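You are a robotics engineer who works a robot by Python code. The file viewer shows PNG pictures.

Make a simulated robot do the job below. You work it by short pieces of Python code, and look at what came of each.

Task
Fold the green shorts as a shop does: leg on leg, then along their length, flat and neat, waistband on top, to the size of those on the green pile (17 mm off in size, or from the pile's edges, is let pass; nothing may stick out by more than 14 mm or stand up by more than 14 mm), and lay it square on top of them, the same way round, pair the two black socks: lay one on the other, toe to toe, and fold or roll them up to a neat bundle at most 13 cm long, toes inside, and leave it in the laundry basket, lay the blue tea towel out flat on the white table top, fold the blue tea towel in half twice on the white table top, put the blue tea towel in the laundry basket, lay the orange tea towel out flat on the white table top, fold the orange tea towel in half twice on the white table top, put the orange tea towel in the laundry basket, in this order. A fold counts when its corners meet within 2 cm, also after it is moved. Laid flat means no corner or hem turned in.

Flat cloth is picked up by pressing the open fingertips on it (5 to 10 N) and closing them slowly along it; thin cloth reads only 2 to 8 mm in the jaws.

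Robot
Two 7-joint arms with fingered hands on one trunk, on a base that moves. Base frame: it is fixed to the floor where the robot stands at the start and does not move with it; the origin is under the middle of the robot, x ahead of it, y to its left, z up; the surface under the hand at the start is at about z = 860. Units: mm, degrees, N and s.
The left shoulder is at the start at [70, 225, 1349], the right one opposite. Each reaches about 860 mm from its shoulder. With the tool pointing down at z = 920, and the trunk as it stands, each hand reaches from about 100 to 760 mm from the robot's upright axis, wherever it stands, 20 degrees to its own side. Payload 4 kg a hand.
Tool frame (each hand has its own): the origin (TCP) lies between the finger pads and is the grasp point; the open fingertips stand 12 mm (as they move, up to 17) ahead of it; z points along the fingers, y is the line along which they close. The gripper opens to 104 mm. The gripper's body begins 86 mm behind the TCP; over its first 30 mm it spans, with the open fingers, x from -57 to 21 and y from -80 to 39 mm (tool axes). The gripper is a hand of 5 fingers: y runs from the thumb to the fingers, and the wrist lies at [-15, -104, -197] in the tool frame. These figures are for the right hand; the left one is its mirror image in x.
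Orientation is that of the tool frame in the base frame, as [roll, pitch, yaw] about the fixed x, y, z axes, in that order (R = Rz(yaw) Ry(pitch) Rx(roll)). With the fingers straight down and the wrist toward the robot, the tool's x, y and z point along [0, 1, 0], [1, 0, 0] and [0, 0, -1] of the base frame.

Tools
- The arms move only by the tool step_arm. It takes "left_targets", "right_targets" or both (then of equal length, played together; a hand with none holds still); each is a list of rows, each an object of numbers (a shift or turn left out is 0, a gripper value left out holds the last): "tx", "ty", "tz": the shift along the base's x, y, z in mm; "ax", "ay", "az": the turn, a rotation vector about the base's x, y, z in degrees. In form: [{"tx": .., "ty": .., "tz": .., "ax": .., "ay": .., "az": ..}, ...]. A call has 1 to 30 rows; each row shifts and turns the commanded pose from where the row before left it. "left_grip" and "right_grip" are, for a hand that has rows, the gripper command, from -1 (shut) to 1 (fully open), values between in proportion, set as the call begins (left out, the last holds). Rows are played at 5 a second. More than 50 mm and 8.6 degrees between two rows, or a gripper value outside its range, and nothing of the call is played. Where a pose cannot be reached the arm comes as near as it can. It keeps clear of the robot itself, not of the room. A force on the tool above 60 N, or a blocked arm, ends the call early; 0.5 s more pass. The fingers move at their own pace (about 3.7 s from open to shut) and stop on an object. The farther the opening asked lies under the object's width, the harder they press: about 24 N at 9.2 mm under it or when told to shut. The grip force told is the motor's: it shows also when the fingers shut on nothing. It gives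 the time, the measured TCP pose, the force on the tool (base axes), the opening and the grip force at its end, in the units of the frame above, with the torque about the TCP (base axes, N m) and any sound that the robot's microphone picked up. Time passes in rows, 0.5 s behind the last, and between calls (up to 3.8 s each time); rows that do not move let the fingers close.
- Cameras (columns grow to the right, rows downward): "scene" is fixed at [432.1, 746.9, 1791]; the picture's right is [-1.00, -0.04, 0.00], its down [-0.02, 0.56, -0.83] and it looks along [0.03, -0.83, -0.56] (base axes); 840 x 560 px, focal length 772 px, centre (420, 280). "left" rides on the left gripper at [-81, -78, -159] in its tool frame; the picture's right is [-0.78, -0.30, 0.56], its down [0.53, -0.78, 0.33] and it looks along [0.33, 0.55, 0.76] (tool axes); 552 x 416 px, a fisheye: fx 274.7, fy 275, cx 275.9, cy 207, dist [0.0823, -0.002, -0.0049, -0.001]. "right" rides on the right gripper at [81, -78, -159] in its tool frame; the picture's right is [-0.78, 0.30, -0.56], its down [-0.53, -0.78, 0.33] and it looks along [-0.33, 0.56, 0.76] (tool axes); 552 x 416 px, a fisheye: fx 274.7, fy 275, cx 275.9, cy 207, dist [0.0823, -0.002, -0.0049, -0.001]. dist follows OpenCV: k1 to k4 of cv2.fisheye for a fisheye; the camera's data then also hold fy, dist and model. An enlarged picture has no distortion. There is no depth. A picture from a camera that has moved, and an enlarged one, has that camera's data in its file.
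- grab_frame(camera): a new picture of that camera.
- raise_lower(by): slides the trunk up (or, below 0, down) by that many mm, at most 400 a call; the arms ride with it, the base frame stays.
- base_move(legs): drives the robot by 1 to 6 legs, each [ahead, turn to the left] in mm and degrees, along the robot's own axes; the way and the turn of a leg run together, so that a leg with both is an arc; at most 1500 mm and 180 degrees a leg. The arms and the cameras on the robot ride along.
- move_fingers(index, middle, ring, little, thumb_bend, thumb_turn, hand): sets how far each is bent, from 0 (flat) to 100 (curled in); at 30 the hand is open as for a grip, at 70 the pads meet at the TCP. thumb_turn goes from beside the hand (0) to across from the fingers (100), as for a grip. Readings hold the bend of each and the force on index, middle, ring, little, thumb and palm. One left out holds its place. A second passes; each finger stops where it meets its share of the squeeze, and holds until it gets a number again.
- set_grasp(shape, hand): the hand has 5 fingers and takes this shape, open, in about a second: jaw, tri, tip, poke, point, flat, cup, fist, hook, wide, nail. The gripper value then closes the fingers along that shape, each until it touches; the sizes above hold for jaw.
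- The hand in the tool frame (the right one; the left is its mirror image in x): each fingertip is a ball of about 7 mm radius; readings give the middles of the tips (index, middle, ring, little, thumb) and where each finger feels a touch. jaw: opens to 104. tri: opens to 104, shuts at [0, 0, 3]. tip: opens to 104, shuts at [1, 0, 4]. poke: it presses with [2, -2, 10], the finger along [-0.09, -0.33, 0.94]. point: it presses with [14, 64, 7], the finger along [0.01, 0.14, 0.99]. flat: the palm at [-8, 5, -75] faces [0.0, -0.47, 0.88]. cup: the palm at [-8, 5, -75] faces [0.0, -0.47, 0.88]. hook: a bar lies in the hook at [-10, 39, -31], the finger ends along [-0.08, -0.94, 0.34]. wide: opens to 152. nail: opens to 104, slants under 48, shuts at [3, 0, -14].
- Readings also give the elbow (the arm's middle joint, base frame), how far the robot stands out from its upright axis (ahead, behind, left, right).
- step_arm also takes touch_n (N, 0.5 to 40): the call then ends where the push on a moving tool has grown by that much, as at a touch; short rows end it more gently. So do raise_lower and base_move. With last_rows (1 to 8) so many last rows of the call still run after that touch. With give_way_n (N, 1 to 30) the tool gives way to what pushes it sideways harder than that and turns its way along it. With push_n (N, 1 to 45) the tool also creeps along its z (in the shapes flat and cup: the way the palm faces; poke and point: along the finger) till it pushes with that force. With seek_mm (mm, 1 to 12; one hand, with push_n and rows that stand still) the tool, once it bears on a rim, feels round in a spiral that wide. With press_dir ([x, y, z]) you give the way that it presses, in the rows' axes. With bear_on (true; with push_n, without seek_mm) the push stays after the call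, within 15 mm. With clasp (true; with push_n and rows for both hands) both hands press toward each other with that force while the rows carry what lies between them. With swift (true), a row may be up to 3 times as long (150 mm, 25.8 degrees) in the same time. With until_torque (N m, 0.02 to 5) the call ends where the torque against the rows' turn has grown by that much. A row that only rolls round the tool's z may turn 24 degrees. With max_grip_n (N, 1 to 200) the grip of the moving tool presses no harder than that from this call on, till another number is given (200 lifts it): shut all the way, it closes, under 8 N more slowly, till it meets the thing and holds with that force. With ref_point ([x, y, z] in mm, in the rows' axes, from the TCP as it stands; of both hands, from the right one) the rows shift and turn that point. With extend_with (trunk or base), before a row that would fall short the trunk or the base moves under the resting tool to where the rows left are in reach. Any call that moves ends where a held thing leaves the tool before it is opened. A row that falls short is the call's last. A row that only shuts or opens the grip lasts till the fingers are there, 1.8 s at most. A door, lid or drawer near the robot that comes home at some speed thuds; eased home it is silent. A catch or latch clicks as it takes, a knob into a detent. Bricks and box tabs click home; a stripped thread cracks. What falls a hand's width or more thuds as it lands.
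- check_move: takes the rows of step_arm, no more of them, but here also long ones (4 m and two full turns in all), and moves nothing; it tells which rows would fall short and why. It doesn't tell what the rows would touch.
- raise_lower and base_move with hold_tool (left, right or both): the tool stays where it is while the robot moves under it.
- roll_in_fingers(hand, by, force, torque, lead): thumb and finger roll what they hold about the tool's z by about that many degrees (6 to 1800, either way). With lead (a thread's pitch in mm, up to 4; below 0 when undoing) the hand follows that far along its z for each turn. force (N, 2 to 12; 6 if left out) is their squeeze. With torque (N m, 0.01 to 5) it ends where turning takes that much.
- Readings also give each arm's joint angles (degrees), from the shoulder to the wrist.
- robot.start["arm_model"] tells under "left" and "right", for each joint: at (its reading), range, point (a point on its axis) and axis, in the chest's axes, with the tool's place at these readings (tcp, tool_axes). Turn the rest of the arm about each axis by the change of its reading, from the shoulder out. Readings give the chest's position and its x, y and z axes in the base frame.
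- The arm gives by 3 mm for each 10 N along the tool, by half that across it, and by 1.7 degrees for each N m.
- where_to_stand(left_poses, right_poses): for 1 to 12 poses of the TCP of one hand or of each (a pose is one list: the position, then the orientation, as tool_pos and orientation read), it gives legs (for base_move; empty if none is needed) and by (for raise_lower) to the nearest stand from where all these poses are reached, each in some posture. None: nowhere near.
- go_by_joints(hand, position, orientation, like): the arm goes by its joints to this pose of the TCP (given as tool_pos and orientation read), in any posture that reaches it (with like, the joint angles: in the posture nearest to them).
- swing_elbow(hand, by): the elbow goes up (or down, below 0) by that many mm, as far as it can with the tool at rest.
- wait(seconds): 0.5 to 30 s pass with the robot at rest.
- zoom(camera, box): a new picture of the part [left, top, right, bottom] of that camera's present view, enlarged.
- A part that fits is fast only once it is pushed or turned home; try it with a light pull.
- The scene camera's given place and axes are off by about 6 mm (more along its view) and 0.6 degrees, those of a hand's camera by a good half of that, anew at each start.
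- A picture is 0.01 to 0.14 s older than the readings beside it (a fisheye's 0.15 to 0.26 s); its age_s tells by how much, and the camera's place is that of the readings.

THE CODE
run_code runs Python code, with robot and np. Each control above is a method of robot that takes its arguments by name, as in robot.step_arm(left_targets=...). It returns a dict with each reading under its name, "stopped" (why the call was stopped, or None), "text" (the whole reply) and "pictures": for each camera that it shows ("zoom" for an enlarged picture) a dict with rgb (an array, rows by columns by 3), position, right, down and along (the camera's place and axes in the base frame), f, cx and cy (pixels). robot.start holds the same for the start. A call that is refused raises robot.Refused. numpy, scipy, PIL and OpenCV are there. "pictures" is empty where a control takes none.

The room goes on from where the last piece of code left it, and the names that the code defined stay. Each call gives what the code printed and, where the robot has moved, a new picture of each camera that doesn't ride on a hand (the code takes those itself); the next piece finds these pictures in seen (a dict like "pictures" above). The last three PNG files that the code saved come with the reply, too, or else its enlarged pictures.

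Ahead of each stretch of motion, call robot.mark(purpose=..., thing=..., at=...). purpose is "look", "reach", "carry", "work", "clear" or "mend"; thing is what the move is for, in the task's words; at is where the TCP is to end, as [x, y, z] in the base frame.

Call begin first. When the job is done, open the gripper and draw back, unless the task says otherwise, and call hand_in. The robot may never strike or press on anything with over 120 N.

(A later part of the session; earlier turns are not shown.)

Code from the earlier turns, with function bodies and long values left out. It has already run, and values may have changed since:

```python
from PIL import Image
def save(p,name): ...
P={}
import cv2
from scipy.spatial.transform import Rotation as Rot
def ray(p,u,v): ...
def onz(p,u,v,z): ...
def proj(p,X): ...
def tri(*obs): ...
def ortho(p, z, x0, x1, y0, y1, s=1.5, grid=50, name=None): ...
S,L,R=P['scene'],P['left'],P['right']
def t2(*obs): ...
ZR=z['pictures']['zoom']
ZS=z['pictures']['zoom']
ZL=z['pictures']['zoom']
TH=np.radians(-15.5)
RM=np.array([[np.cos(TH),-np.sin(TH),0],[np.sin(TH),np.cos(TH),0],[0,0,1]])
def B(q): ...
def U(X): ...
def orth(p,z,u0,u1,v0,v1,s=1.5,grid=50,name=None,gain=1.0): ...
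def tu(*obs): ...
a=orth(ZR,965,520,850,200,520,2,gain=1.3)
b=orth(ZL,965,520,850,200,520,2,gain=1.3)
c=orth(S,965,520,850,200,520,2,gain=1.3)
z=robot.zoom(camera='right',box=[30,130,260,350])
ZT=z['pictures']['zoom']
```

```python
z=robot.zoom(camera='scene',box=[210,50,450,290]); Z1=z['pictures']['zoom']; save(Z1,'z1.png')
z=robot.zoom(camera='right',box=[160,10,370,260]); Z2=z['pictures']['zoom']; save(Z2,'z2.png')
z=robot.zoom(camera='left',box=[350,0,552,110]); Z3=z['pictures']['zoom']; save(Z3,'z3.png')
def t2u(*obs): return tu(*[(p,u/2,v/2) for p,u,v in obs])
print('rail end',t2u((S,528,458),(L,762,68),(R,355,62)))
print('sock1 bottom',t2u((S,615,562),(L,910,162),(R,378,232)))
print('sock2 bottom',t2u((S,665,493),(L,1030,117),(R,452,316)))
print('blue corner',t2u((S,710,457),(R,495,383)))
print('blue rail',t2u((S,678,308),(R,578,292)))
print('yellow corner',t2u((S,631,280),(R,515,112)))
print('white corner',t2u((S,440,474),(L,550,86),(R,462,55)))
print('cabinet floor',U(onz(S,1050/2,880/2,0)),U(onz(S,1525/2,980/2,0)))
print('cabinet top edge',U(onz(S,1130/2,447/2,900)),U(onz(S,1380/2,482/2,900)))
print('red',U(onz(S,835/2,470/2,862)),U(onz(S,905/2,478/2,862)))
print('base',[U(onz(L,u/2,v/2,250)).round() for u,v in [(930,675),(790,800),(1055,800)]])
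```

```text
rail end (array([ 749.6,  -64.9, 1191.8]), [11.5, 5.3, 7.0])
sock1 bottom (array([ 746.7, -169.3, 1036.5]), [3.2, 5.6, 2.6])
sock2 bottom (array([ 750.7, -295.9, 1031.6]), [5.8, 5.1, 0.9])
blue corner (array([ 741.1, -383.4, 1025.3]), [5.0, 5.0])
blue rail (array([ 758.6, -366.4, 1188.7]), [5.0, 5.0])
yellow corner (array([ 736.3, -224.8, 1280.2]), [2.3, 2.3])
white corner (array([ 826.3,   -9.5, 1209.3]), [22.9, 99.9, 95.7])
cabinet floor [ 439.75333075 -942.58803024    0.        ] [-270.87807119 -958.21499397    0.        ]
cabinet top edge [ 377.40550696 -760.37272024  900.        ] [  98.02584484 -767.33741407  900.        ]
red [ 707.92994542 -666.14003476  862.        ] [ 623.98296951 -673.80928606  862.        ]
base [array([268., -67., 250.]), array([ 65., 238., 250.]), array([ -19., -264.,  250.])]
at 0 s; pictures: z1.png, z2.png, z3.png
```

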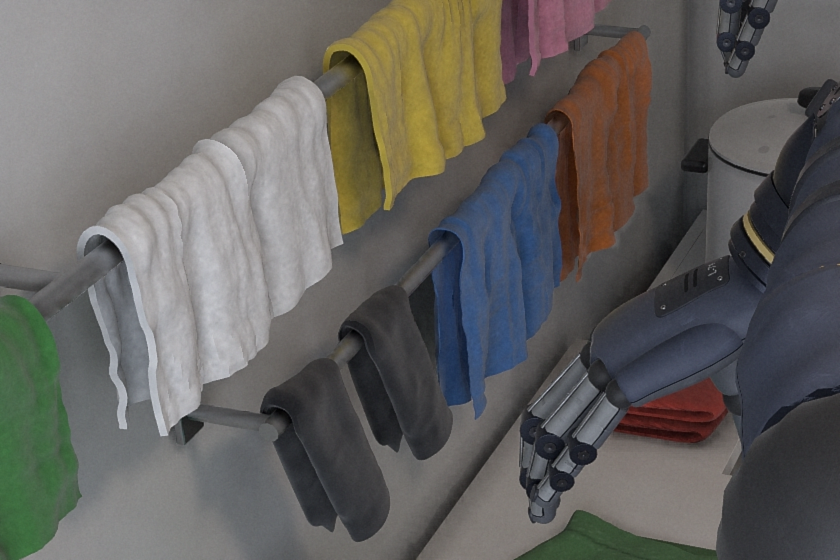

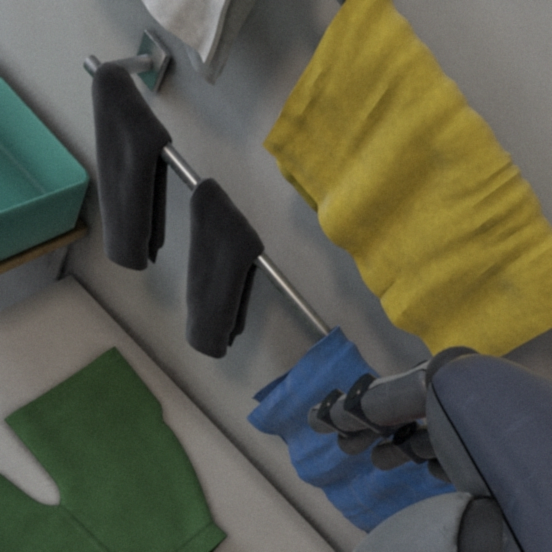

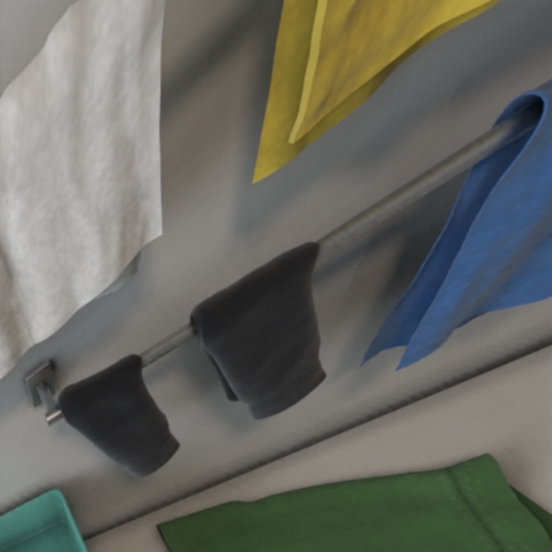

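```python
from scipy.optimize import least_squares
AM=robot.start['arm_model']
ST=dict(robot.start)
def upd(r):
    for k,v in r.items():
        if k not in('pictures','text'): ST[k]=v
    return r
def fk(h,q):
    m=AM[h]; Rr=np.eye(3); t=np.zeros(3); pts=[]
    for i in range(7):
        a=np.array(m['axis'][i]); a=a/np.linalg.norm(a); p=np.array(m['point'][i])
        pts.append(Rr@p+t)
        Ri=Rot.from_rotvec(a*np.radians(q[i]-m['at'][i])).as_matrix()
        t=t+Rr@(p-Ri@p); Rr=Rr@Ri
    return Rr@np.array(m['tcp'])+t, Rr@np.array(m['tool_axes']).T, np.array(pts)
R0=np.array([[0,1,0],[1,0,0],[0,0,-1.]]).T
def ori(yaw=0,tilt=0,roll=0,spin=0):
    # room frame. yaw about z; tilt: fingers swing toward tool +y (ahead); roll about horizontal ahead axis; spin about tool z
    return Rot.from_euler('z',yaw,degrees=True).as_matrix()@Rot.from_euler('x',roll,degrees=True).as_matrix()@Rot.from_euler('y',-tilt,degrees=True).as_matrix()@R0@Rot.from_euler('z',spin,degrees=True).as_matrix()
def pose(h):
    return U(ST[h+'_tool_pos']), RM.T@Rot.from_euler('xyz',ST[h+'_orientation'],degrees=True).as_matrix()
def ik(h,p,Rr,chest,head=0,q0=None,w=0.02):
    # p,Rr, chest in room frame; head: heading in room frame
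    C=Rot.from_euler('z',head,degrees=True).as_matrix()
    pc=C.T@(np.array(p,float)-np.array(chest,float)); Rc=C.T@Rr
    rg=np.array(AM[h]['range']); q0=np.array(q0 if q0 is not None else ST[h+'_joint angles'],float)
    def f(q):
        a,b,_=fk(h,q); return np.r_[a-pc,Rot.from_matrix(b@Rc.T).as_rotvec()*300,w*(q-q0)]
    s=least_squares(f,np.clip(q0,rg[:,0]+3.1,rg[:,1]-3.1),bounds=(rg[:,0]+3,rg[:,1]-3))
    e=np.linalg.norm(s.fun[:6]); pts=fk(h,s.x)[2]@C.T+np.array(chest)
    return s.x.round(0),round(e,1),pts[3].round()
def rowsfrom(ps):
    out=[]
    for (p0,r0),(p1,r1) in zip(ps[:-1],ps[1:]):
        d=B(np.array(p1)-np.array(p0)); a=B(Rot.from_matrix(r1@r0.T).as_rotvec(degrees=True))
        out.append(dict(tx=float(d[0]),ty=float(d[1]),tz=float(d[2]),ax=float(a[0]),ay=float(a[1]),az=float(a[2])))
    return out
from scipy.interpolate import PchipInterpolator
from scipy.spatial.transform import Slerp
def curve(h,wps,start=None):
    s=start or pose(h); ps=[np.array(s[0],float)];rs=[s[1]]
    for w in wps:
        if isinstance(w,tuple) and len(w)==2: p,r=w
        else: p,r=w,None
        ps.append(np.array(p if p is not None else ps[-1],float)); rs.append(r if r is not None else rs[-1])
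    return np.array(ps),rs
def plan(l=None,r=None,v=40,w=7.5,n=None,ease=True,sl=None,sr=None):
    cs={h:curve(h,x,s) for h,x,s in(('left',l,sl),('right',r,sr)) if x is not None}
    K=len(next(iter(cs.values()))[0]); seg=np.zeros(K-1)
    for h,(ps,rs) in cs.items():
        assert len(ps)==K
        for i in range(K-1):
            seg[i]=max(seg[i],np.linalg.norm(ps[i+1]-ps[i])/v,np.degrees(Rot.from_matrix(rs[i+1]@rs[i].T).magnitude())/w,1e-3)
    T=np.r_[0,np.cumsum(seg)]
    N=n or max(1,int(np.ceil(T[-1]+(1.2 if ease and T[-1]>1.5 else 0))))
    while True:
        wt=np.ones(N)
        if ease and N>=4: wt[0]=wt[-1]=.45; wt[1]=wt[-2]=.9
        ts=np.r_[0,np.cumsum(wt)]/wt.sum()*T[-1]; ts=np.clip(ts,0,T[-1])
        out={};ok=True;poses={}
        for h,(ps,rs) in cs.items():
            pp=PchipInterpolator(T,ps)(ts); rr=Slerp(T,Rot.from_matrix(np.array(rs)))(ts).as_matrix()
            poses[h]=list(zip(pp,rr)); out[h]=rowsfrom(poses[h])
            for x in out[h]:
                if np.linalg.norm([x['tx'],x['ty'],x['tz']])>49 or np.linalg.norm([x['ax'],x['ay'],x['az']])>8.5: ok=False
        if ok: return out,poses
        N+=1
def show(r=None):
    if r is not None and r.get('stopped'): print('STOPPED:',r['stopped'])
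    for h in('left','right'):
        p,Rr=pose(h)
        print(h,'pos',p.round(1),'y',Rr[:,1].round(2),'z',Rr[:,2].round(2),'F',U(ST[h+'_ft_force']).round(1),'open',ST[h+'_opening'],'grip',ST[h+'_grasp_force'],'ff',ST[h+'_finger forces'],'q',np.round(ST[h+'_joint angles']).astype(int).tolist(),'elb',U(ST[h+'_elbow']).round())
    x,y,hd=ST['robot x, y, heading']; print('t',ST['time'],'base',U([x,y,0])[:2].round(),round(hd+15.5,1),'chest z',ST['chest position'][2])
def g(op): return float(np.clip(op/52.-1,-1,1))
def go(l=None,r=None,lg=None,rg=None,v=40,w=7.5,n=None,ease=True,hold=0,quiet=False,sl=None,sr=None,**kw):
    out,_=plan(l,r,v,w,n,ease,sl,sr)
    N=len(next(iter(out.values())))
    for h in out: out[h]=out[h]+[dict(tx=0.)]*hold
    N+=hold; nch=int(np.ceil(N/30)); sz=int(np.ceil(N/nch))
    for i in range(0,N,sz):
        a={h+'_targets':x[i:i+sz] for h,x in out.items()}
        if lg is not None and 'left' in out: a['left_grip']=lg
        if rg is not None and 'right' in out: a['right_grip']=rg
        res=upd(robot.step_arm(**a,**kw))
        if res.get('stopped'): break
    if not quiet: show(res)
    return res
def chk(l=None,r=None,**kw):
    out,_=plan(l,r,v=48,w=8.3,ease=False,**kw)
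    if len(next(iter(out.values())))>30: out,_=plan_long(l,r)
    res=robot.check_move(**{h+'_targets':x for h,x in out.items()}); print(res['text'][:900]); return res
def plan_long(l,r):
    cs={h:curve(h,x) for h,x in(('left',l),('right',r)) if x is not None}
    return {h:rowsfrom(list(zip(*c))) for h,c in cs.items()},None
def mark(p,t,at): robot.mark(purpose=p,thing=t,at=[round(float(x),1) for x in B(at)])
def pic(c,name=None,k=2):
    p=robot.grab_frame(camera=c)['pictures'][c]
    if name:
        im=Image.fromarray(p['rgb']); im.resize((int(im.width*k),int(im.height*k)),Image.LANCZOS).save(name)
    return p
def zoomat(c,pts,pad=10,name=None,p=None):
    p=p or pic(c); uv=proj(p,B(np.array(pts,float))); H,W=p['rgb'].shape[:2]
    box=[max(0,uv[:,0].min()-pad),max(0,uv[:,1].min()-pad),min(W,uv[:,0].max()+pad),min(H,uv[:,1].max()+pad)]
    z=robot.zoom(camera=c,box=[int(round(b)) for b in box])['pictures']['zoom']
    if name: save(z,name)
    return z
show()
for cz in(1349,1250):
  ch=[10,-335,cz]
  for h,p,o in[('left',[380,-210,872],ori(-20)),('left',[750,-210,880],ori(-20,20)),('right',[440,-460,872],ori(20)),('right',[680,-460,880],ori(20,20)),('left',[375,-230,872],ori(-90)),('left',[755,-230,880],ori(-90,0,-30)),('right',[440,-450,872],ori(90)),('right',[680,-450,880],ori(90,0,30))]:
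    print(cz,h,p,o[:,2].round(2),ik(h,p,o,ch))
```

```text
left pos [ 435.2   74.  1291.8] y [ 0.96  0.27 -0.  ] z [ 0. -0. -1.] F [0. 0. 0.] open 103.7 grip 0.0 ff [0.0, 0.1, 0.0, 0.0, 0.0, 0.1] q [113, 13, -85, 112, 78, -96, 98] elb [ 282.  368. 1477.]
right pos [ 460.6 -401.5 1356.4] y [ 0.96  0.27 -0.  ] z [-0. -0. -1.] F [0. 0. 0.] open 103.7 grip 0.0 ff [0.0, 0.1, 0.1, 0.0, 0.0, 0.0] q [68, 115, -38, 111, 109, -79, 4] elb [  98. -521. 1413.]
t 0.0 base [1. 2.] 15.5 chest z 1348.7
1349 left [380, -210, 872] [ 0.  0. -1.] (array([  67.,   42., -127.,  121.,   -1.,  -59.,  101.]), np.float64(0.0), array([ 311.,  100., 1238.]))
1349 left [750, -210, 880] [ 0.32 -0.12 -0.94] (array([ 59.,  18., -91.,  43.,  18.,  -8.,  63.]), np.float64(0.0), array([ 354.,  -27., 1183.]))
1349 right [440, -460, 872] [ 0.  0. -1.] (array([ 20.,  42., -60., 112.,  11., -58.,  47.]), np.float64(0.0), array([ 177., -767., 1110.]))
1349 right [680, -460, 880] [ 0.32  0.12 -0.94] (array([ 31.,  20., -42.,  68.,  21., -26.,  16.]), np.float64(0.0), array([ 253., -660., 1086.]))
1349 left [375, -230, 872] [ 0.  0. -1.] (array([  63.,   47., -110.,  106.,   83.,  -27.,  -38.]), np.float64(0.0), array([ 290.,  118., 1234.]))
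1349 left [755, -230, 880] [-0.5  -0.   -0.87] (array([ 69.,   2., -89.,   7., 126., -76., -84.]), np.float64(162.9), array([ 388., -115., 1230.]))
1349 right [440, -450, 872] [ 0.  0. -1.] (array([ 40.,  43., -70.,  93.,  84., -51., -55.]), np.float64(0.0), array([ 248., -769., 1156.]))
1349 right [680, -450, 880] [-0.5   0.   -0.87] (array([ 65.,   2., -51.,   7.,  88., -83., -84.]), np.float64(107.1), array([ 384., -558., 1220.]))
1250 left [380, -210, 872] [ 0.  0. -1.] (array([  78.,   48., -122.,  136.,   13.,  -66.,   93.]), np.float64(0.0), array([ 306.,  125., 1192.]))
1250 left [750, -210, 880] [ 0.32 -0.12 -0.94] (array([  73.,   27., -103.,   64.,   26.,  -19.,   68.]), np.float64(0.0), array([ 369.,   23., 1159.]))
1250 right [440, -460, 872] [ 0.  0. -1.] (array([ 32.,  47., -62., 126.,  22., -71.,  51.]), np.float64(0.0), array([ 213., -789., 1053.]))
1250 right [680, -460, 880] [ 0.32  0.12 -0.94] (array([ 39.,  30., -50.,  84.,  23., -39.,  29.]), np.float64(0.0), array([ 275., -709., 1029.]))
1250 left [375, -230, 872] [ 0.  0. -1.] (array([  71.,   53., -104.,  119.,   84.,  -37.,  -30.]), np.float64(0.0), array([ 279.,  144., 1177.]))
1250 left [755, -230, 880] [-0.5  -0.   -0.87] (array([ 76.,   3., -85.,   7., 123., -84., -79.]), np.float64(138.9), array([ 400., -114., 1169.]))
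1250 right [440, -450, 872] [ 0.  0. -1.] (array([ 47.,  48., -67., 106.,  85., -58., -44.]), np.float64(0.0), array([ 256., -792., 1095.]))
1250 right [680, -450, 880] [-0.5   0.   -0.87] (array([ 72.,   2., -48.,   7.,  86., -92., -79.]), np.float64(80.7), array([ 398., -559., 1161.]))
at 0 s; pictures: none, as the robot has not moved
```

```python
mark('reach','green shorts',[450,-450,1292])
r=upd(robot.base_move(legs=[[0,-103],[335,0],[0,87.5]]))
show(r)
L1=pic('left','l.png'); R1=pic('right','r.png')
```

```text
left pos [ 450.9 -386.2 1291.4] y [ 1.   -0.02 -0.  ] z [-0. -0. -1.] F [ 0.1 -1.5  1.4] open 103.7 grip 0.2 ff [0.0, 0.0, 0.0, 0.0, 0.1, 0.0] q [113, 13, -85, 112, 78, -97, 98] elb [ 389.  -61. 1476.]
right pos [ 339.  -849.2 1356.8] y [ 1.   -0.02 -0.  ] z [-0.  0. -1.] F [-0.1  0.2  0.5] open 103.8 grip 0.1 ff [0.0, 0.0, 0.0, 0.0, 0.0, 0.1] q [68, 115, -38, 110, 109, -79, 4] elb [ -43. -861. 1413.]
t 17.8 base [  16. -333.] -1.1 chest z 1348.7
at 18 s; pictures: scene, l.png, r.png
```

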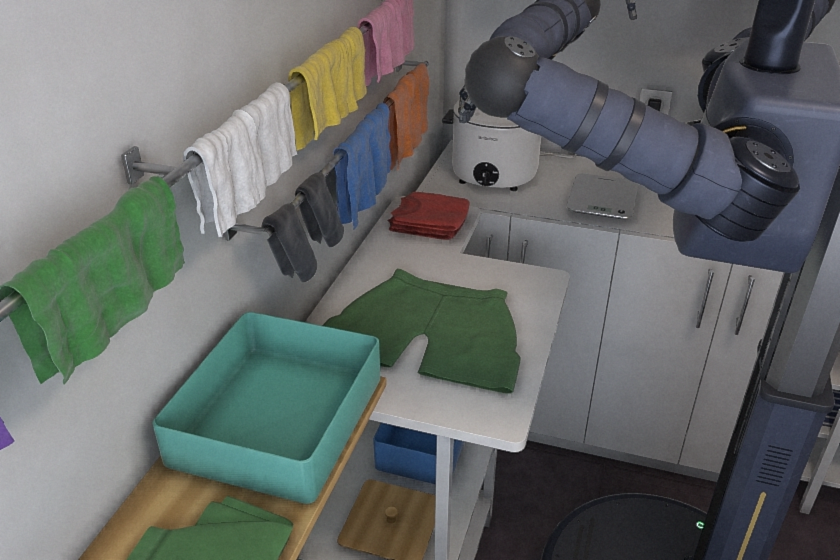

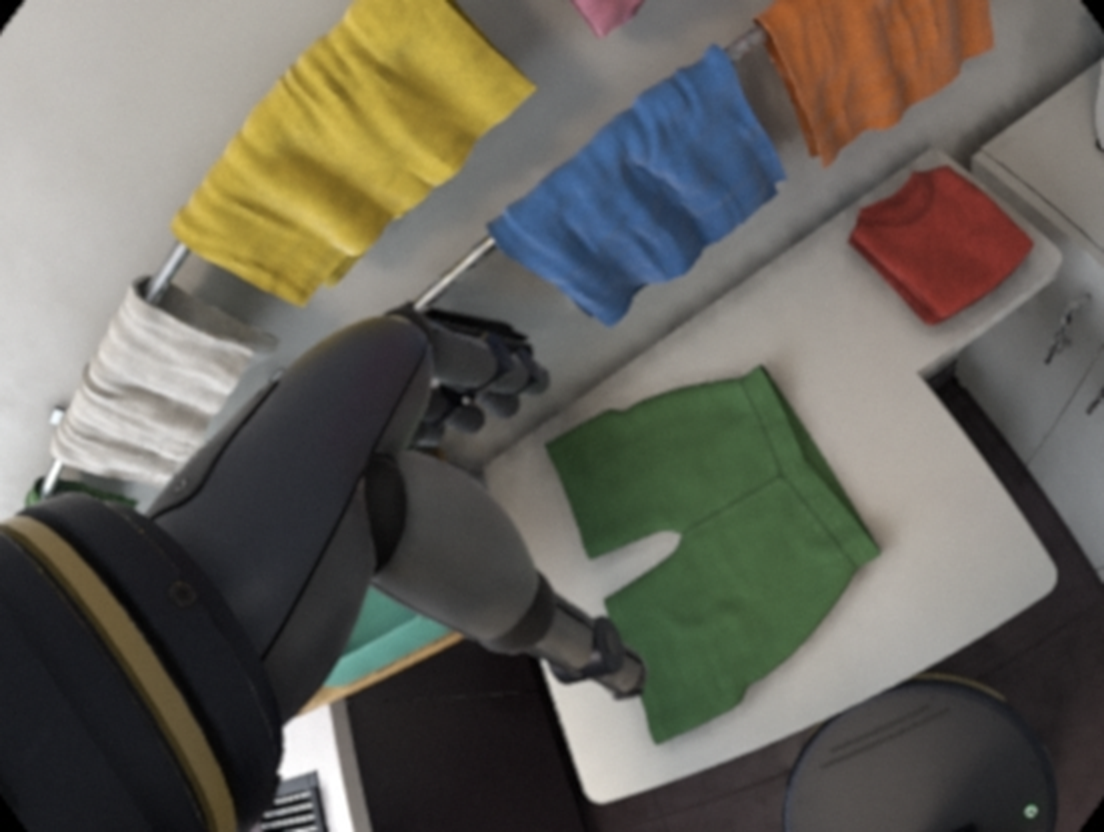

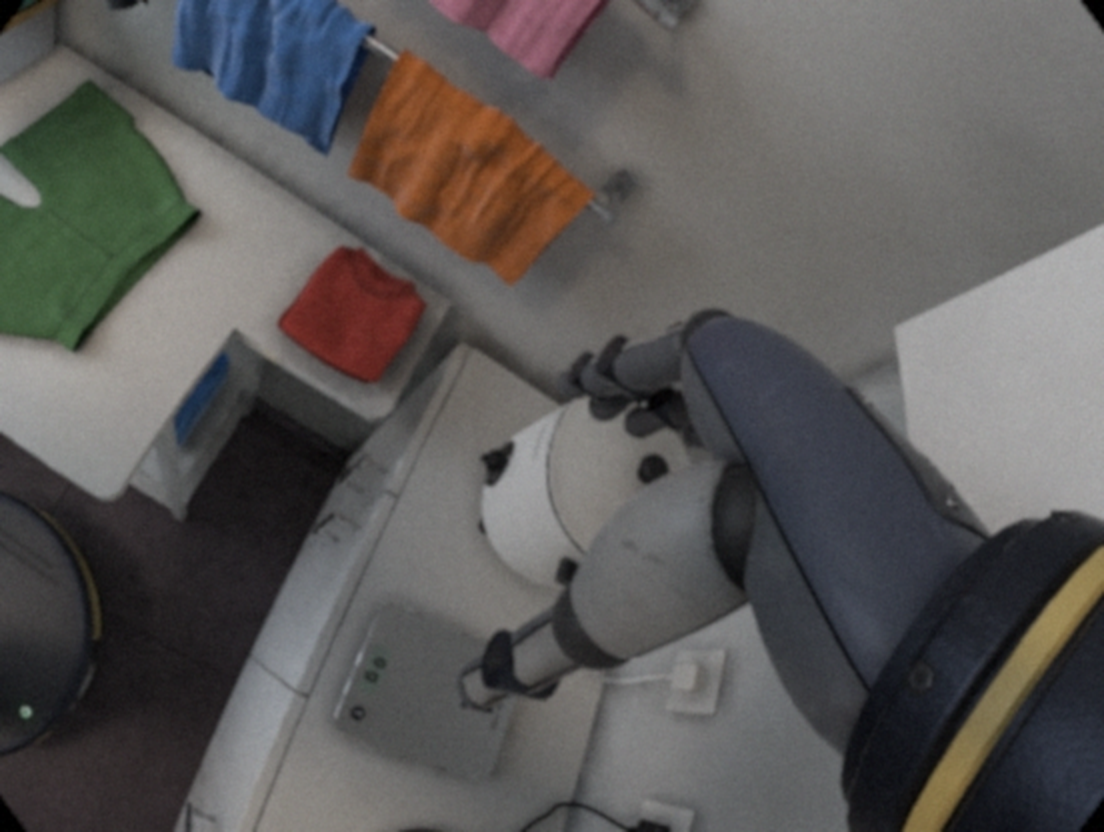

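```python
S1=pic('scene')
zl=zoomat('left',[[350,-170,862],[780,-170,862],[780,-500,862],[350,-500,862]])
zs=zoomat('scene',[[320,-80,862],[800,-170,862],[800,-620,862],[320,-620,862]],name='zs.png')
a=orth(zl,863,300,820,-540,-140,2,gain=1.2);b=orth(zs,863,300,820,-540,-140,2,gain=1.2)
Image.fromarray(np.hstack([a,b])).save('o1.png')
def wall(p,u,v0,v1,z0,z1,s=1.5,name=None,gain=1.3,grid=50):
    H=int((z1-z0)*s);W=int((v1-v0)*s)
    zs=z1-(np.arange(H)+.5)/s; ys=v1-(np.arange(W)+.5)/s
    Z,Y=np.meshgrid(zs,ys,indexing='ij'); Q=B(np.stack([np.full_like(Z,u),Y,Z],-1))
    uv=proj(p,Q).astype(np.float32); im=cv2.remap(p['rgb'],uv[...,0],uv[...,1],cv2.INTER_CUBIC)
    im=np.ascontiguousarray(np.clip(im*gain,0,255).astype(np.uint8)); ov=im.copy()
    for x in range(int(np.ceil(z0/grid))*grid,int(z1)+1,grid): cv2.line(ov,(0,int((z1-x)*s)),(W,int((z1-x)*s)),(255,255,0),1)
    for y in range(int(np.ceil(v0/grid))*grid,int(v1)+1,grid): cv2.line(ov,(int((v1-y)*s),0),(int((v1-y)*s),H),(255,255,0),1)
    im=cv2.addWeighted(ov,.25,im,.75,0)
    for x in range(int(np.ceil(z0/grid))*grid,int(z1)+1,grid): cv2.putText(im,str(x),(2,int((z1-x)*s)-2),0,.4,(255,60,60),1)
    for y in range(int(np.ceil(v0/grid))*grid,int(v1)+1,grid): cv2.putText(im,str(y),(int((v1-y)*s)+2,12),0,.4,(255,60,60),1)
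    if name: Image.fromarray(im).save(name)
    return im
Image.fromarray(np.vstack([wall(L1,745,-1000,0,980,1330,1.5),wall(R1,745,-1000,0,980,1330,1.5)])).save('w.png')
print('blue bl',t2u((S,710,457),(R,495,383),(L1,610,324),(R1,175,66)))
print('blue br',t2u((L1,785,178),(R1,326,154)))
print('orange bl',t2u((S,795,340),(L1,826,167),(R1,349,174)))
print('orange br',t2u((S,857,262),(L1,992,46),(R1,512,285)))
print('waist near',t2u((R,345,657),(L1,881,550),(R1,75,350)))
print('waist far',t2u((R,470,509),(L1,762,365),(R1,200,212)))
print('hem far',t2u((R,358,311),(L1,546,442),(R1,89,81),(L,931,238)))
print('hem near',t2u((R,100,512),(L1,657,744),(L,1072,596)))
```

```text
blue bl (array([ 737.2, -381.5, 1025.7]), [8.0, 2.6, 2.8, 4.5])
blue br (array([ 736. , -605.5, 1041.5]), [2.7, 2.7])
orange bl (array([ 738.6, -643.1, 1031.9]), [9.3, 8.4, 4.3])
orange br (array([ 742.1, -878.8, 1031.6]), [6.5, 6.6, 2.7])
waist near (array([ 436.7, -484.3,  872.4]), [2.4, 2.5, 0.6])
waist far (array([ 675.5, -485.4,  881.6]), [1.6, 1.6, 0.9])
hem far (array([ 762.8, -193.9,  873.9]), [1.5, 4.9, 3.1, 1.1])
hem near (array([ 362.3, -188.7,  870.3]), [3.0, 2.1, 1.0])
at 18 s; pictures: zs.png, o1.png, w.png
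```

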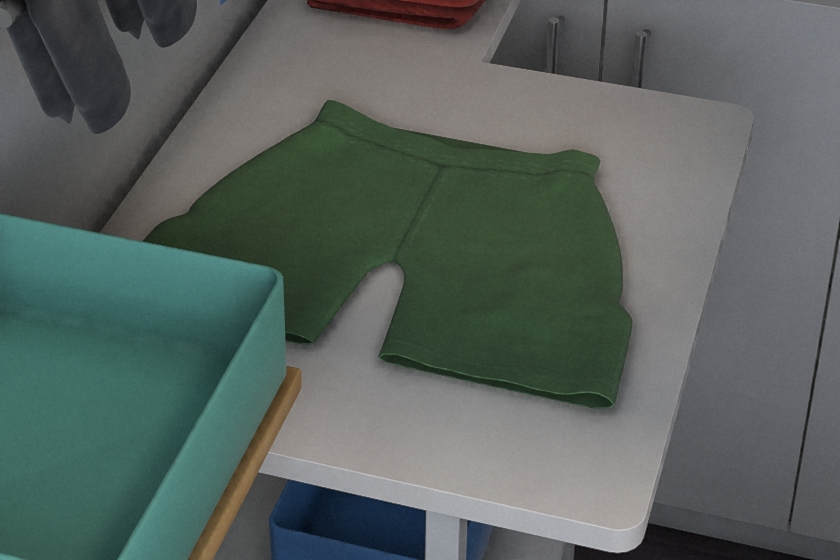

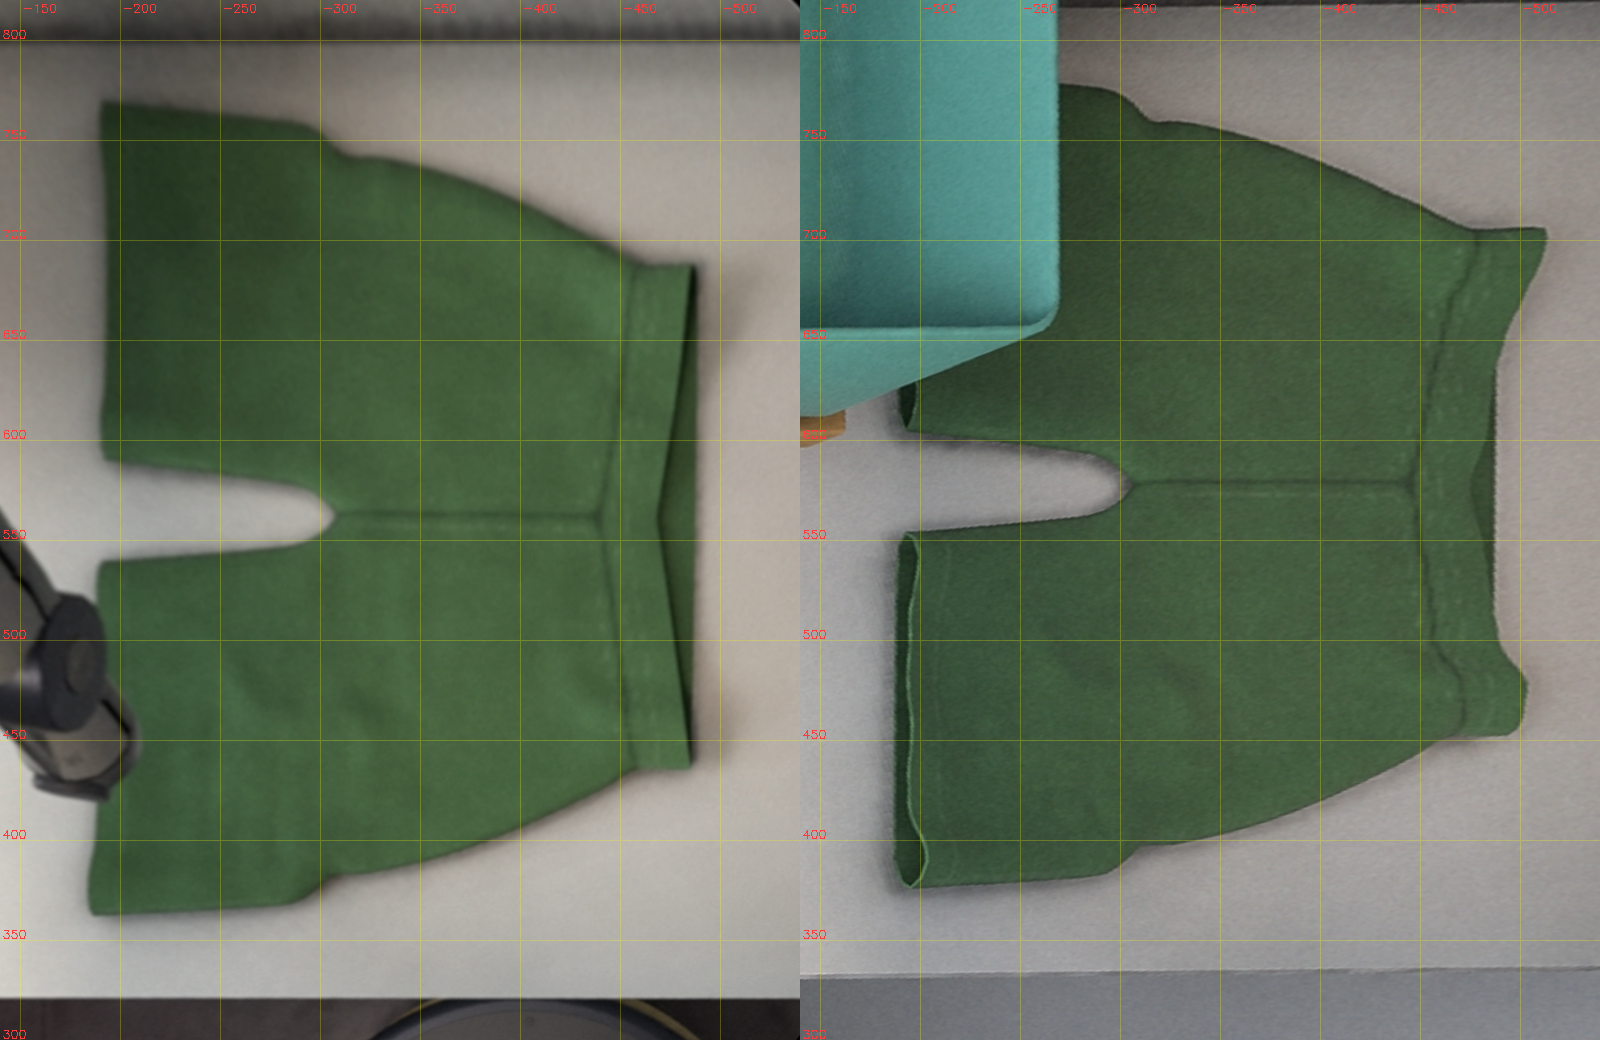

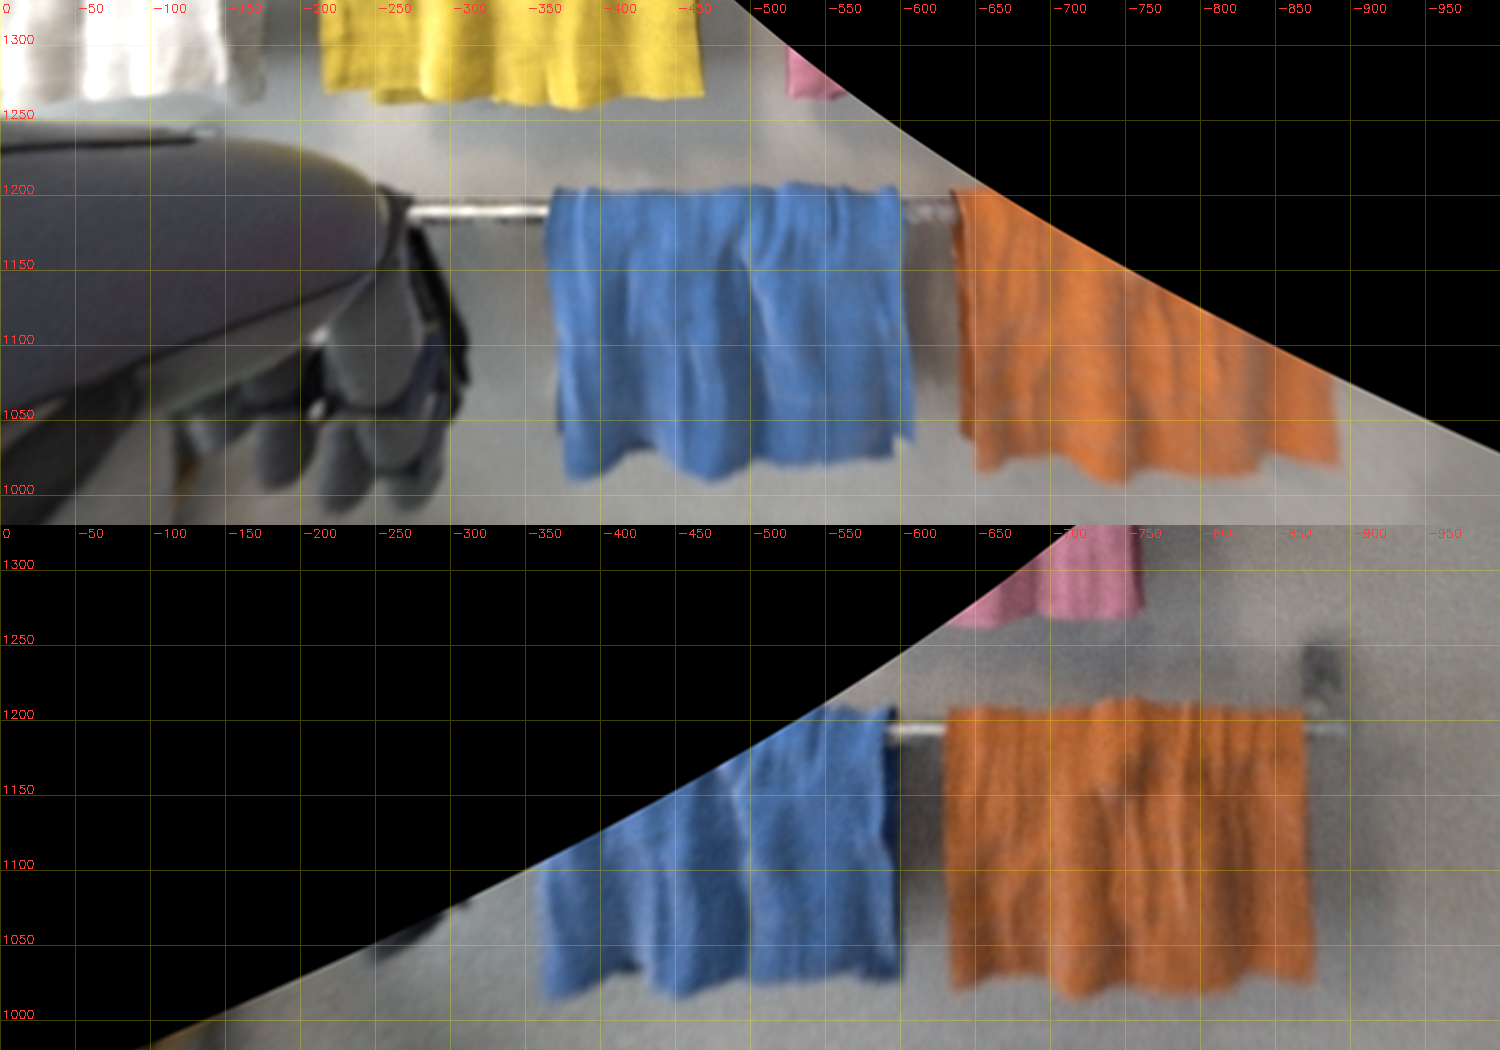

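```python
oL=ori(0); oR=ori(0)
lw=[([400,-250,1080],oL),([384,-218,905],oL)]
rw=[([430,-540,1080],oR),([455,-458,905],oR)]
chk(lw+[[384,-218,877],([560,-218,1000],ori(0,15)),([748,-218,890],ori(0,20))],rw+[[455,-458,877],([560,-458,960],ori(0,15)),([670,-458,890],ori(0,20))])
```

```text
every row is in reach
left fingertips at the last pose, as now bent (base frame): [[714.0, -431.0, 907.0], [720.0, -415.0, 907.0], [724.0, -398.0, 911.0], [719.0, -381.0, 928.0], [609.0, -395.0, 868.0]]
right fingertips at the last pose, as now bent (base frame): [[578.0, -629.0, 907.0], [575.0, -646.0, 907.0], [569.0, -662.0, 910.0], [557.0, -674.0, 928.0], [470.0, -606.0, 868.0]]
at 18 s; pictures: scene
```

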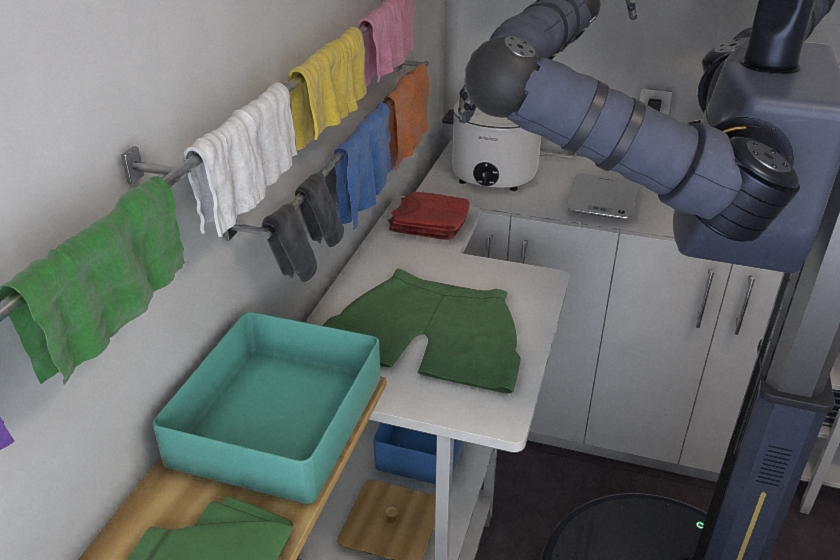

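```python
mark('reach','green shorts',[384,-218,905])
go(lw,rw,lg=g(46),rg=g(46))
print(ST['left_fingertips'],ST['right_fingertips'],ST['left_bend'])
L2=pic('left','l.png'); R2=pic('right','r.png')
def tips(h):
    p,Rr=pose(h); return (p+np.array(ST[h+'_fingertips'])@Rr.T).round(1)
print(tips('left'),tips('right'))
a=orth(L2,866,300,650,-540,-140,2,gain=1.2);b=orth(R2,866,300,650,-540,-140,2,gain=1.2)
Image.fromarray(np.hstack([a,b])).save('o1.png')
```

```text
left pos [ 383.  -218.4  905. ] y [ 1. -0.  0.] z [-0. -0. -1.] F [ 0.4 -0.2  1.6] open 46.1 grip 0.1 ff [0.1, 0.0, 0.0, 0.0, 0.1, 0.0] q [69, 36, -125, 126, 9, -80, 117] elb [ 343.   68. 1239.]
right pos [ 454.5 -458.   905.2] y [ 1. -0.  0.] z [ 0.  0. -1.] F [0.1 0.8 0. ] open 46.4 grip 0.0 ff [0.1, 0.0, 0.0, 0.0, 0.1, 0.0] q [31, 39, -70, 115, 7, -76, 73] elb [ 218. -754. 1122.]
t 21.6 base [  16. -333.] -1.1 chest z 1349.2
[[-5.6, 30.2, 4.4], [10.9, 30.1, 4.2], [27.0, 31.4, -0.2], [42.4, 32.2, -11.7], [0.2, -31.2, 2.4]] [[6.0, 30.4, 3.6], [-11.2, 31.1, 3.9], [-27.4, 31.6, 0.4], [-41.9, 33.7, -11.8], [-0.4, -31.4, 3.7]] [52.0, 52.0, 52.0, 52.0, 52.0, 100.0]
[[ 413.2 -224.1  900.6]
 [ 413.1 -207.6  900.8]
 [ 414.5 -191.5  905.1]
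 [ 415.3 -176.1  916.6]
 [ 351.8 -218.1  902.6]] [[ 485.  -452.1  901.7]
 [ 485.6 -469.3  901.3]
 [ 486.  -485.5  904.8]
 [ 488.1 -500.   917. ]
 [ 423.1 -458.3  901.4]]
at 22 s; pictures: scene, l.png, r.png, o1.png
```

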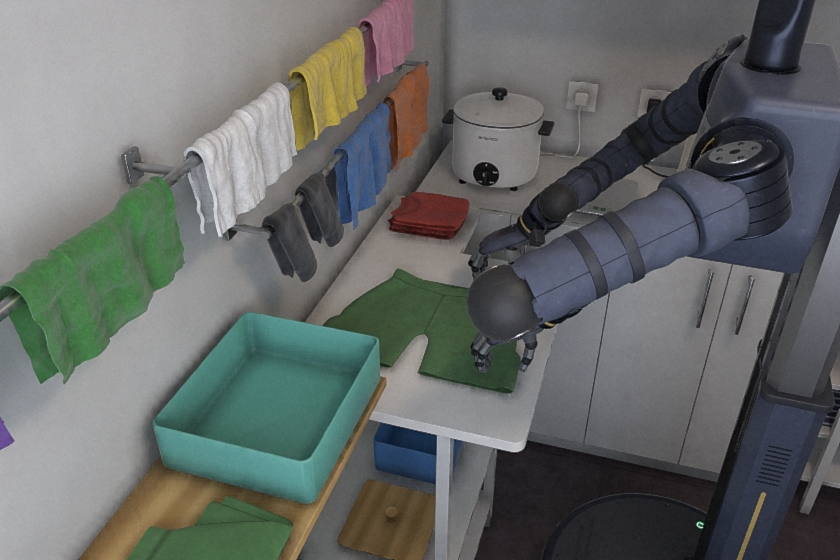

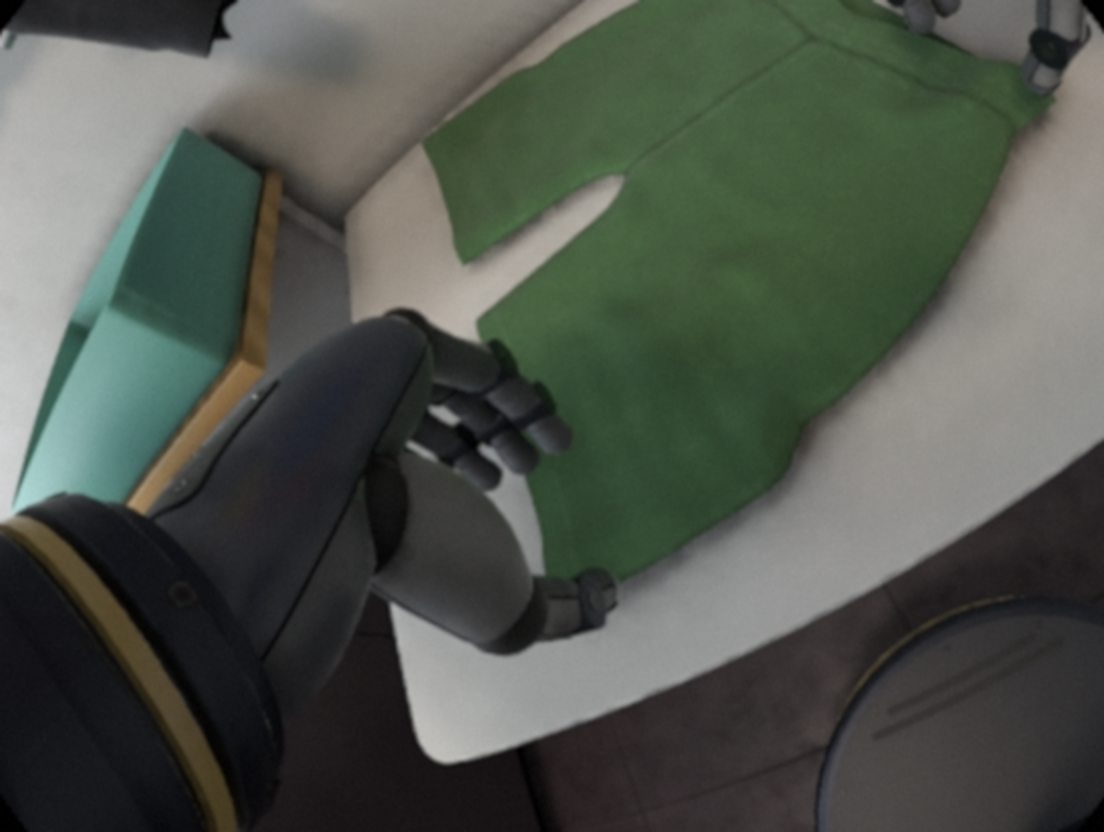

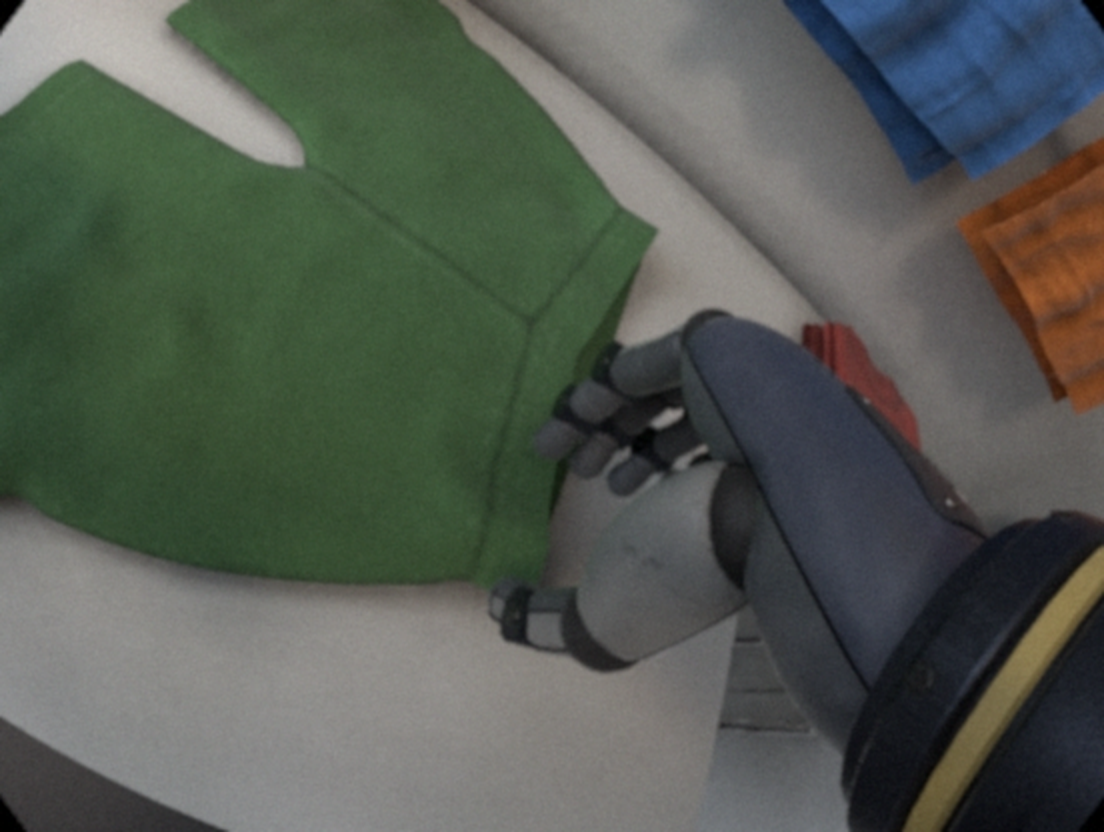

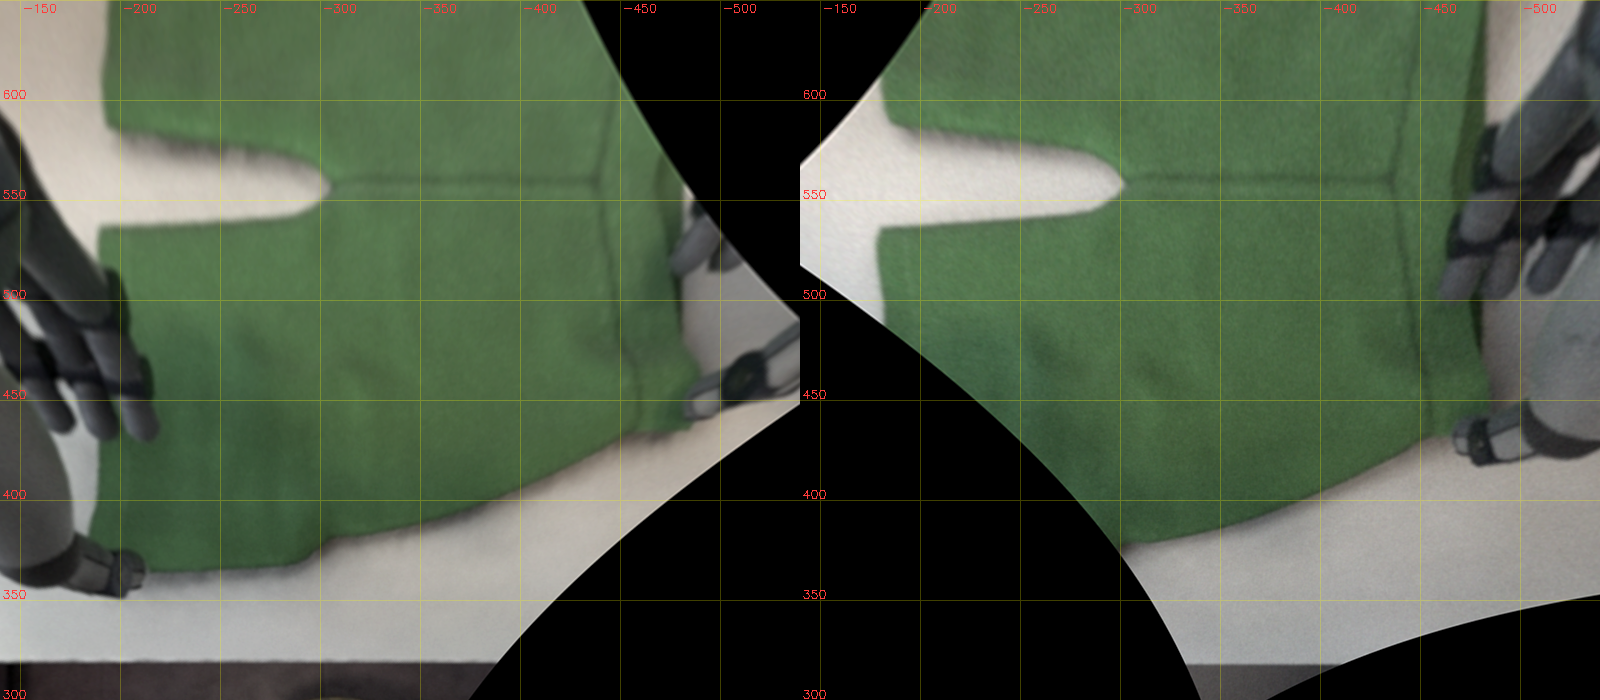

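```python
mark('reach','green shorts',[384,-218,871])
go([[384,-218,878]],[[454,-459,878]],n=2,quiet=True)
Z=[dict(tx=0.)]
r=upd(robot.step_arm(left_targets=Z*5,right_targets=Z*5,push_n=6)); show(r)
print(tips('left'),tips('right'))
r=upd(robot.step_arm(left_targets=Z*10,right_targets=Z*10,push_n=6,left_grip=-1,right_grip=-1)); show(r)
print(r['text'])
zoomat('left',[[340,-170,862],[460,-170,900],[460,-300,900],[340,-300,862]],name='l.png')
zoomat('right',[[400,-390,862],[520,-390,900],[520,-500,900],[400,-500,862]],name='r.png')
zs=zoomat('scene',[[320,-130,862],[700,-170,862],[700,-560,950],[320,-560,950]],name='zs.png')
```

```text
left pos [ 384.3 -217.6  874.6] y [ 1. -0.  0.] z [-0. -0. -1.] F [ 0.4 -0.5  2.2] open 46.1 grip 0.1 ff [0.1, 0.1, 0.1, 0.0, 0.0, 0.0] q [65, 36, -125, 121, 6, -78, 118] elb [ 338.   64. 1222.]
right pos [ 454.7 -459.2  872.9] y [ 1.   -0.01  0.01] z [ 0.01  0.   -1.  ] F [0.4 0.3 6.3] open 46.1 grip 0.0 ff [0.0, 0.0, 0.1, 0.1, 0.0, 0.0] q [28, 38, -71, 110, 3, -71, 74] elb [ 210. -749. 1113.]
t 23.7 base [  16. -333.] -1.1 chest z 1349.3
[[ 414.5 -223.3  870.2]
 [ 414.5 -206.8  870.4]
 [ 415.8 -190.7  874.7]
 [ 416.7 -175.3  886.2]
 [ 353.1 -217.3  872.2]] [[ 483.4 -453.3  869.7]
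 [ 485.  -470.5  869.1]
 [ 486.2 -486.7  872.8]
 [ 488.1 -501.3  885. ]
 [ 423.4 -459.4  868.8]]
left pos [ 384.3 -218.5  874.1] y [ 1. -0.  0.] z [ 0.   -0.01 -1.  ] F [ 1.5 -1.   5.7] open 0.0 grip 24.3 ff [0.1, 0.0, 0.0, 0.0, 0.1, 0.0] q [65, 36, -125, 121, 5, -78, 118] elb [ 337.   63. 1221.]
right pos [ 454.8 -458.4  874.3] y [ 1.   -0.01  0.01] z [ 0.01  0.01 -1.  ] F [1.8 0.6 5.1] open 0.0 grip 24.2 ff [0.1, 0.0, 0.1, 0.0, 0.0, 0.1] q [29, 38, -71, 110, 3, -71, 74] elb [ 211. -749. 1113.]
t 28.3 base [  16. -333.] -1.1 chest z 1349.3
time: 28.3
left_tool_pos: [311.9, -313.2, 874.1]
left_orientation: [179.8, 0.3, 74.3]
left_ft_force: [1.2, -1.4, 5.7]
left_mean force: [0.88, -1.09, 5.7]
left_wrist_torque: [-0.09, 0.14, 0.11]
left_opening: 0.0
left_grasp_force: 24.3
left_shape: jaw
left_bend: [68.0, 70.0, 72.0, 72.0, 70.0, 100.0]
left_finger forces: [0.1, 0.0, 0.0, 0.0, 0.1, 0.0]
left_fingertips: [[-5.9, 3.6, 4.4], [10.4, 5.2, 5.4], [27.7, -0.1, 0.6], [42.8, 1.8, -12.2], [0.1, -9.2, 3.6]]
left_joint angles: [64.8, 35.5, -124.8, 120.8, 5.3, -77.5, 117.5]
left_elbow: [342.0, -29.0, 1221.0]
right_tool_pos: [315.8, -563.3, 874.3]
right_orientation: [179.5, -0.3, 74.2]
right_ft_force: [1.9, 0.1, 5.1]
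right_mean force: [1.31, 0.58, 5.93]
right_wrist_torque: [-0.17, -0.09, 0.08]
right_opening: 0.0
right_grasp_force: 24.2
right_shape: jaw
right_bend: [68.0, 70.0, 72.0, 72.0, 70.0, 100.0]
right_finger forces: [0.1, 0.0, 0.1, 0.0, 0.0, 0.1]
right_fingertips: [[7.0, 6.3, 5.8], [-10.3, 7.6, 3.9], [-27.4, 0.1, 1.4], [-43.0, 2.2, -12.0], [1.6, -10.0, 3.3]]
right_joint angles: [28.6, 37.6, -71.0, 110.4, 3.3, -71.3, 73.5]
right_elbow: [3.0, -778.0, 1113.0]
left joints allow a turn about the tool's z of: [350.0, -80.0]
right joints allow a turn about the tool's z of: [70.0, -70.0]
trunk travel left (down, up): [-844.0, 96.0]
robot x, y, heading: [-73.8, -325.1, -16.6]
stands out: [490.0, 270.0, 480.0, 480.0]
chest position: [-77.6, -324.1, 1349.3]
chest axes: [[0.9581, -0.2864, 0.0007], [0.2864, 0.9581, 0.0001], [-0.0007, 0.0001, 1.0]]
at 28 s; pictures: scene, l.png, r.png, zs.png
```

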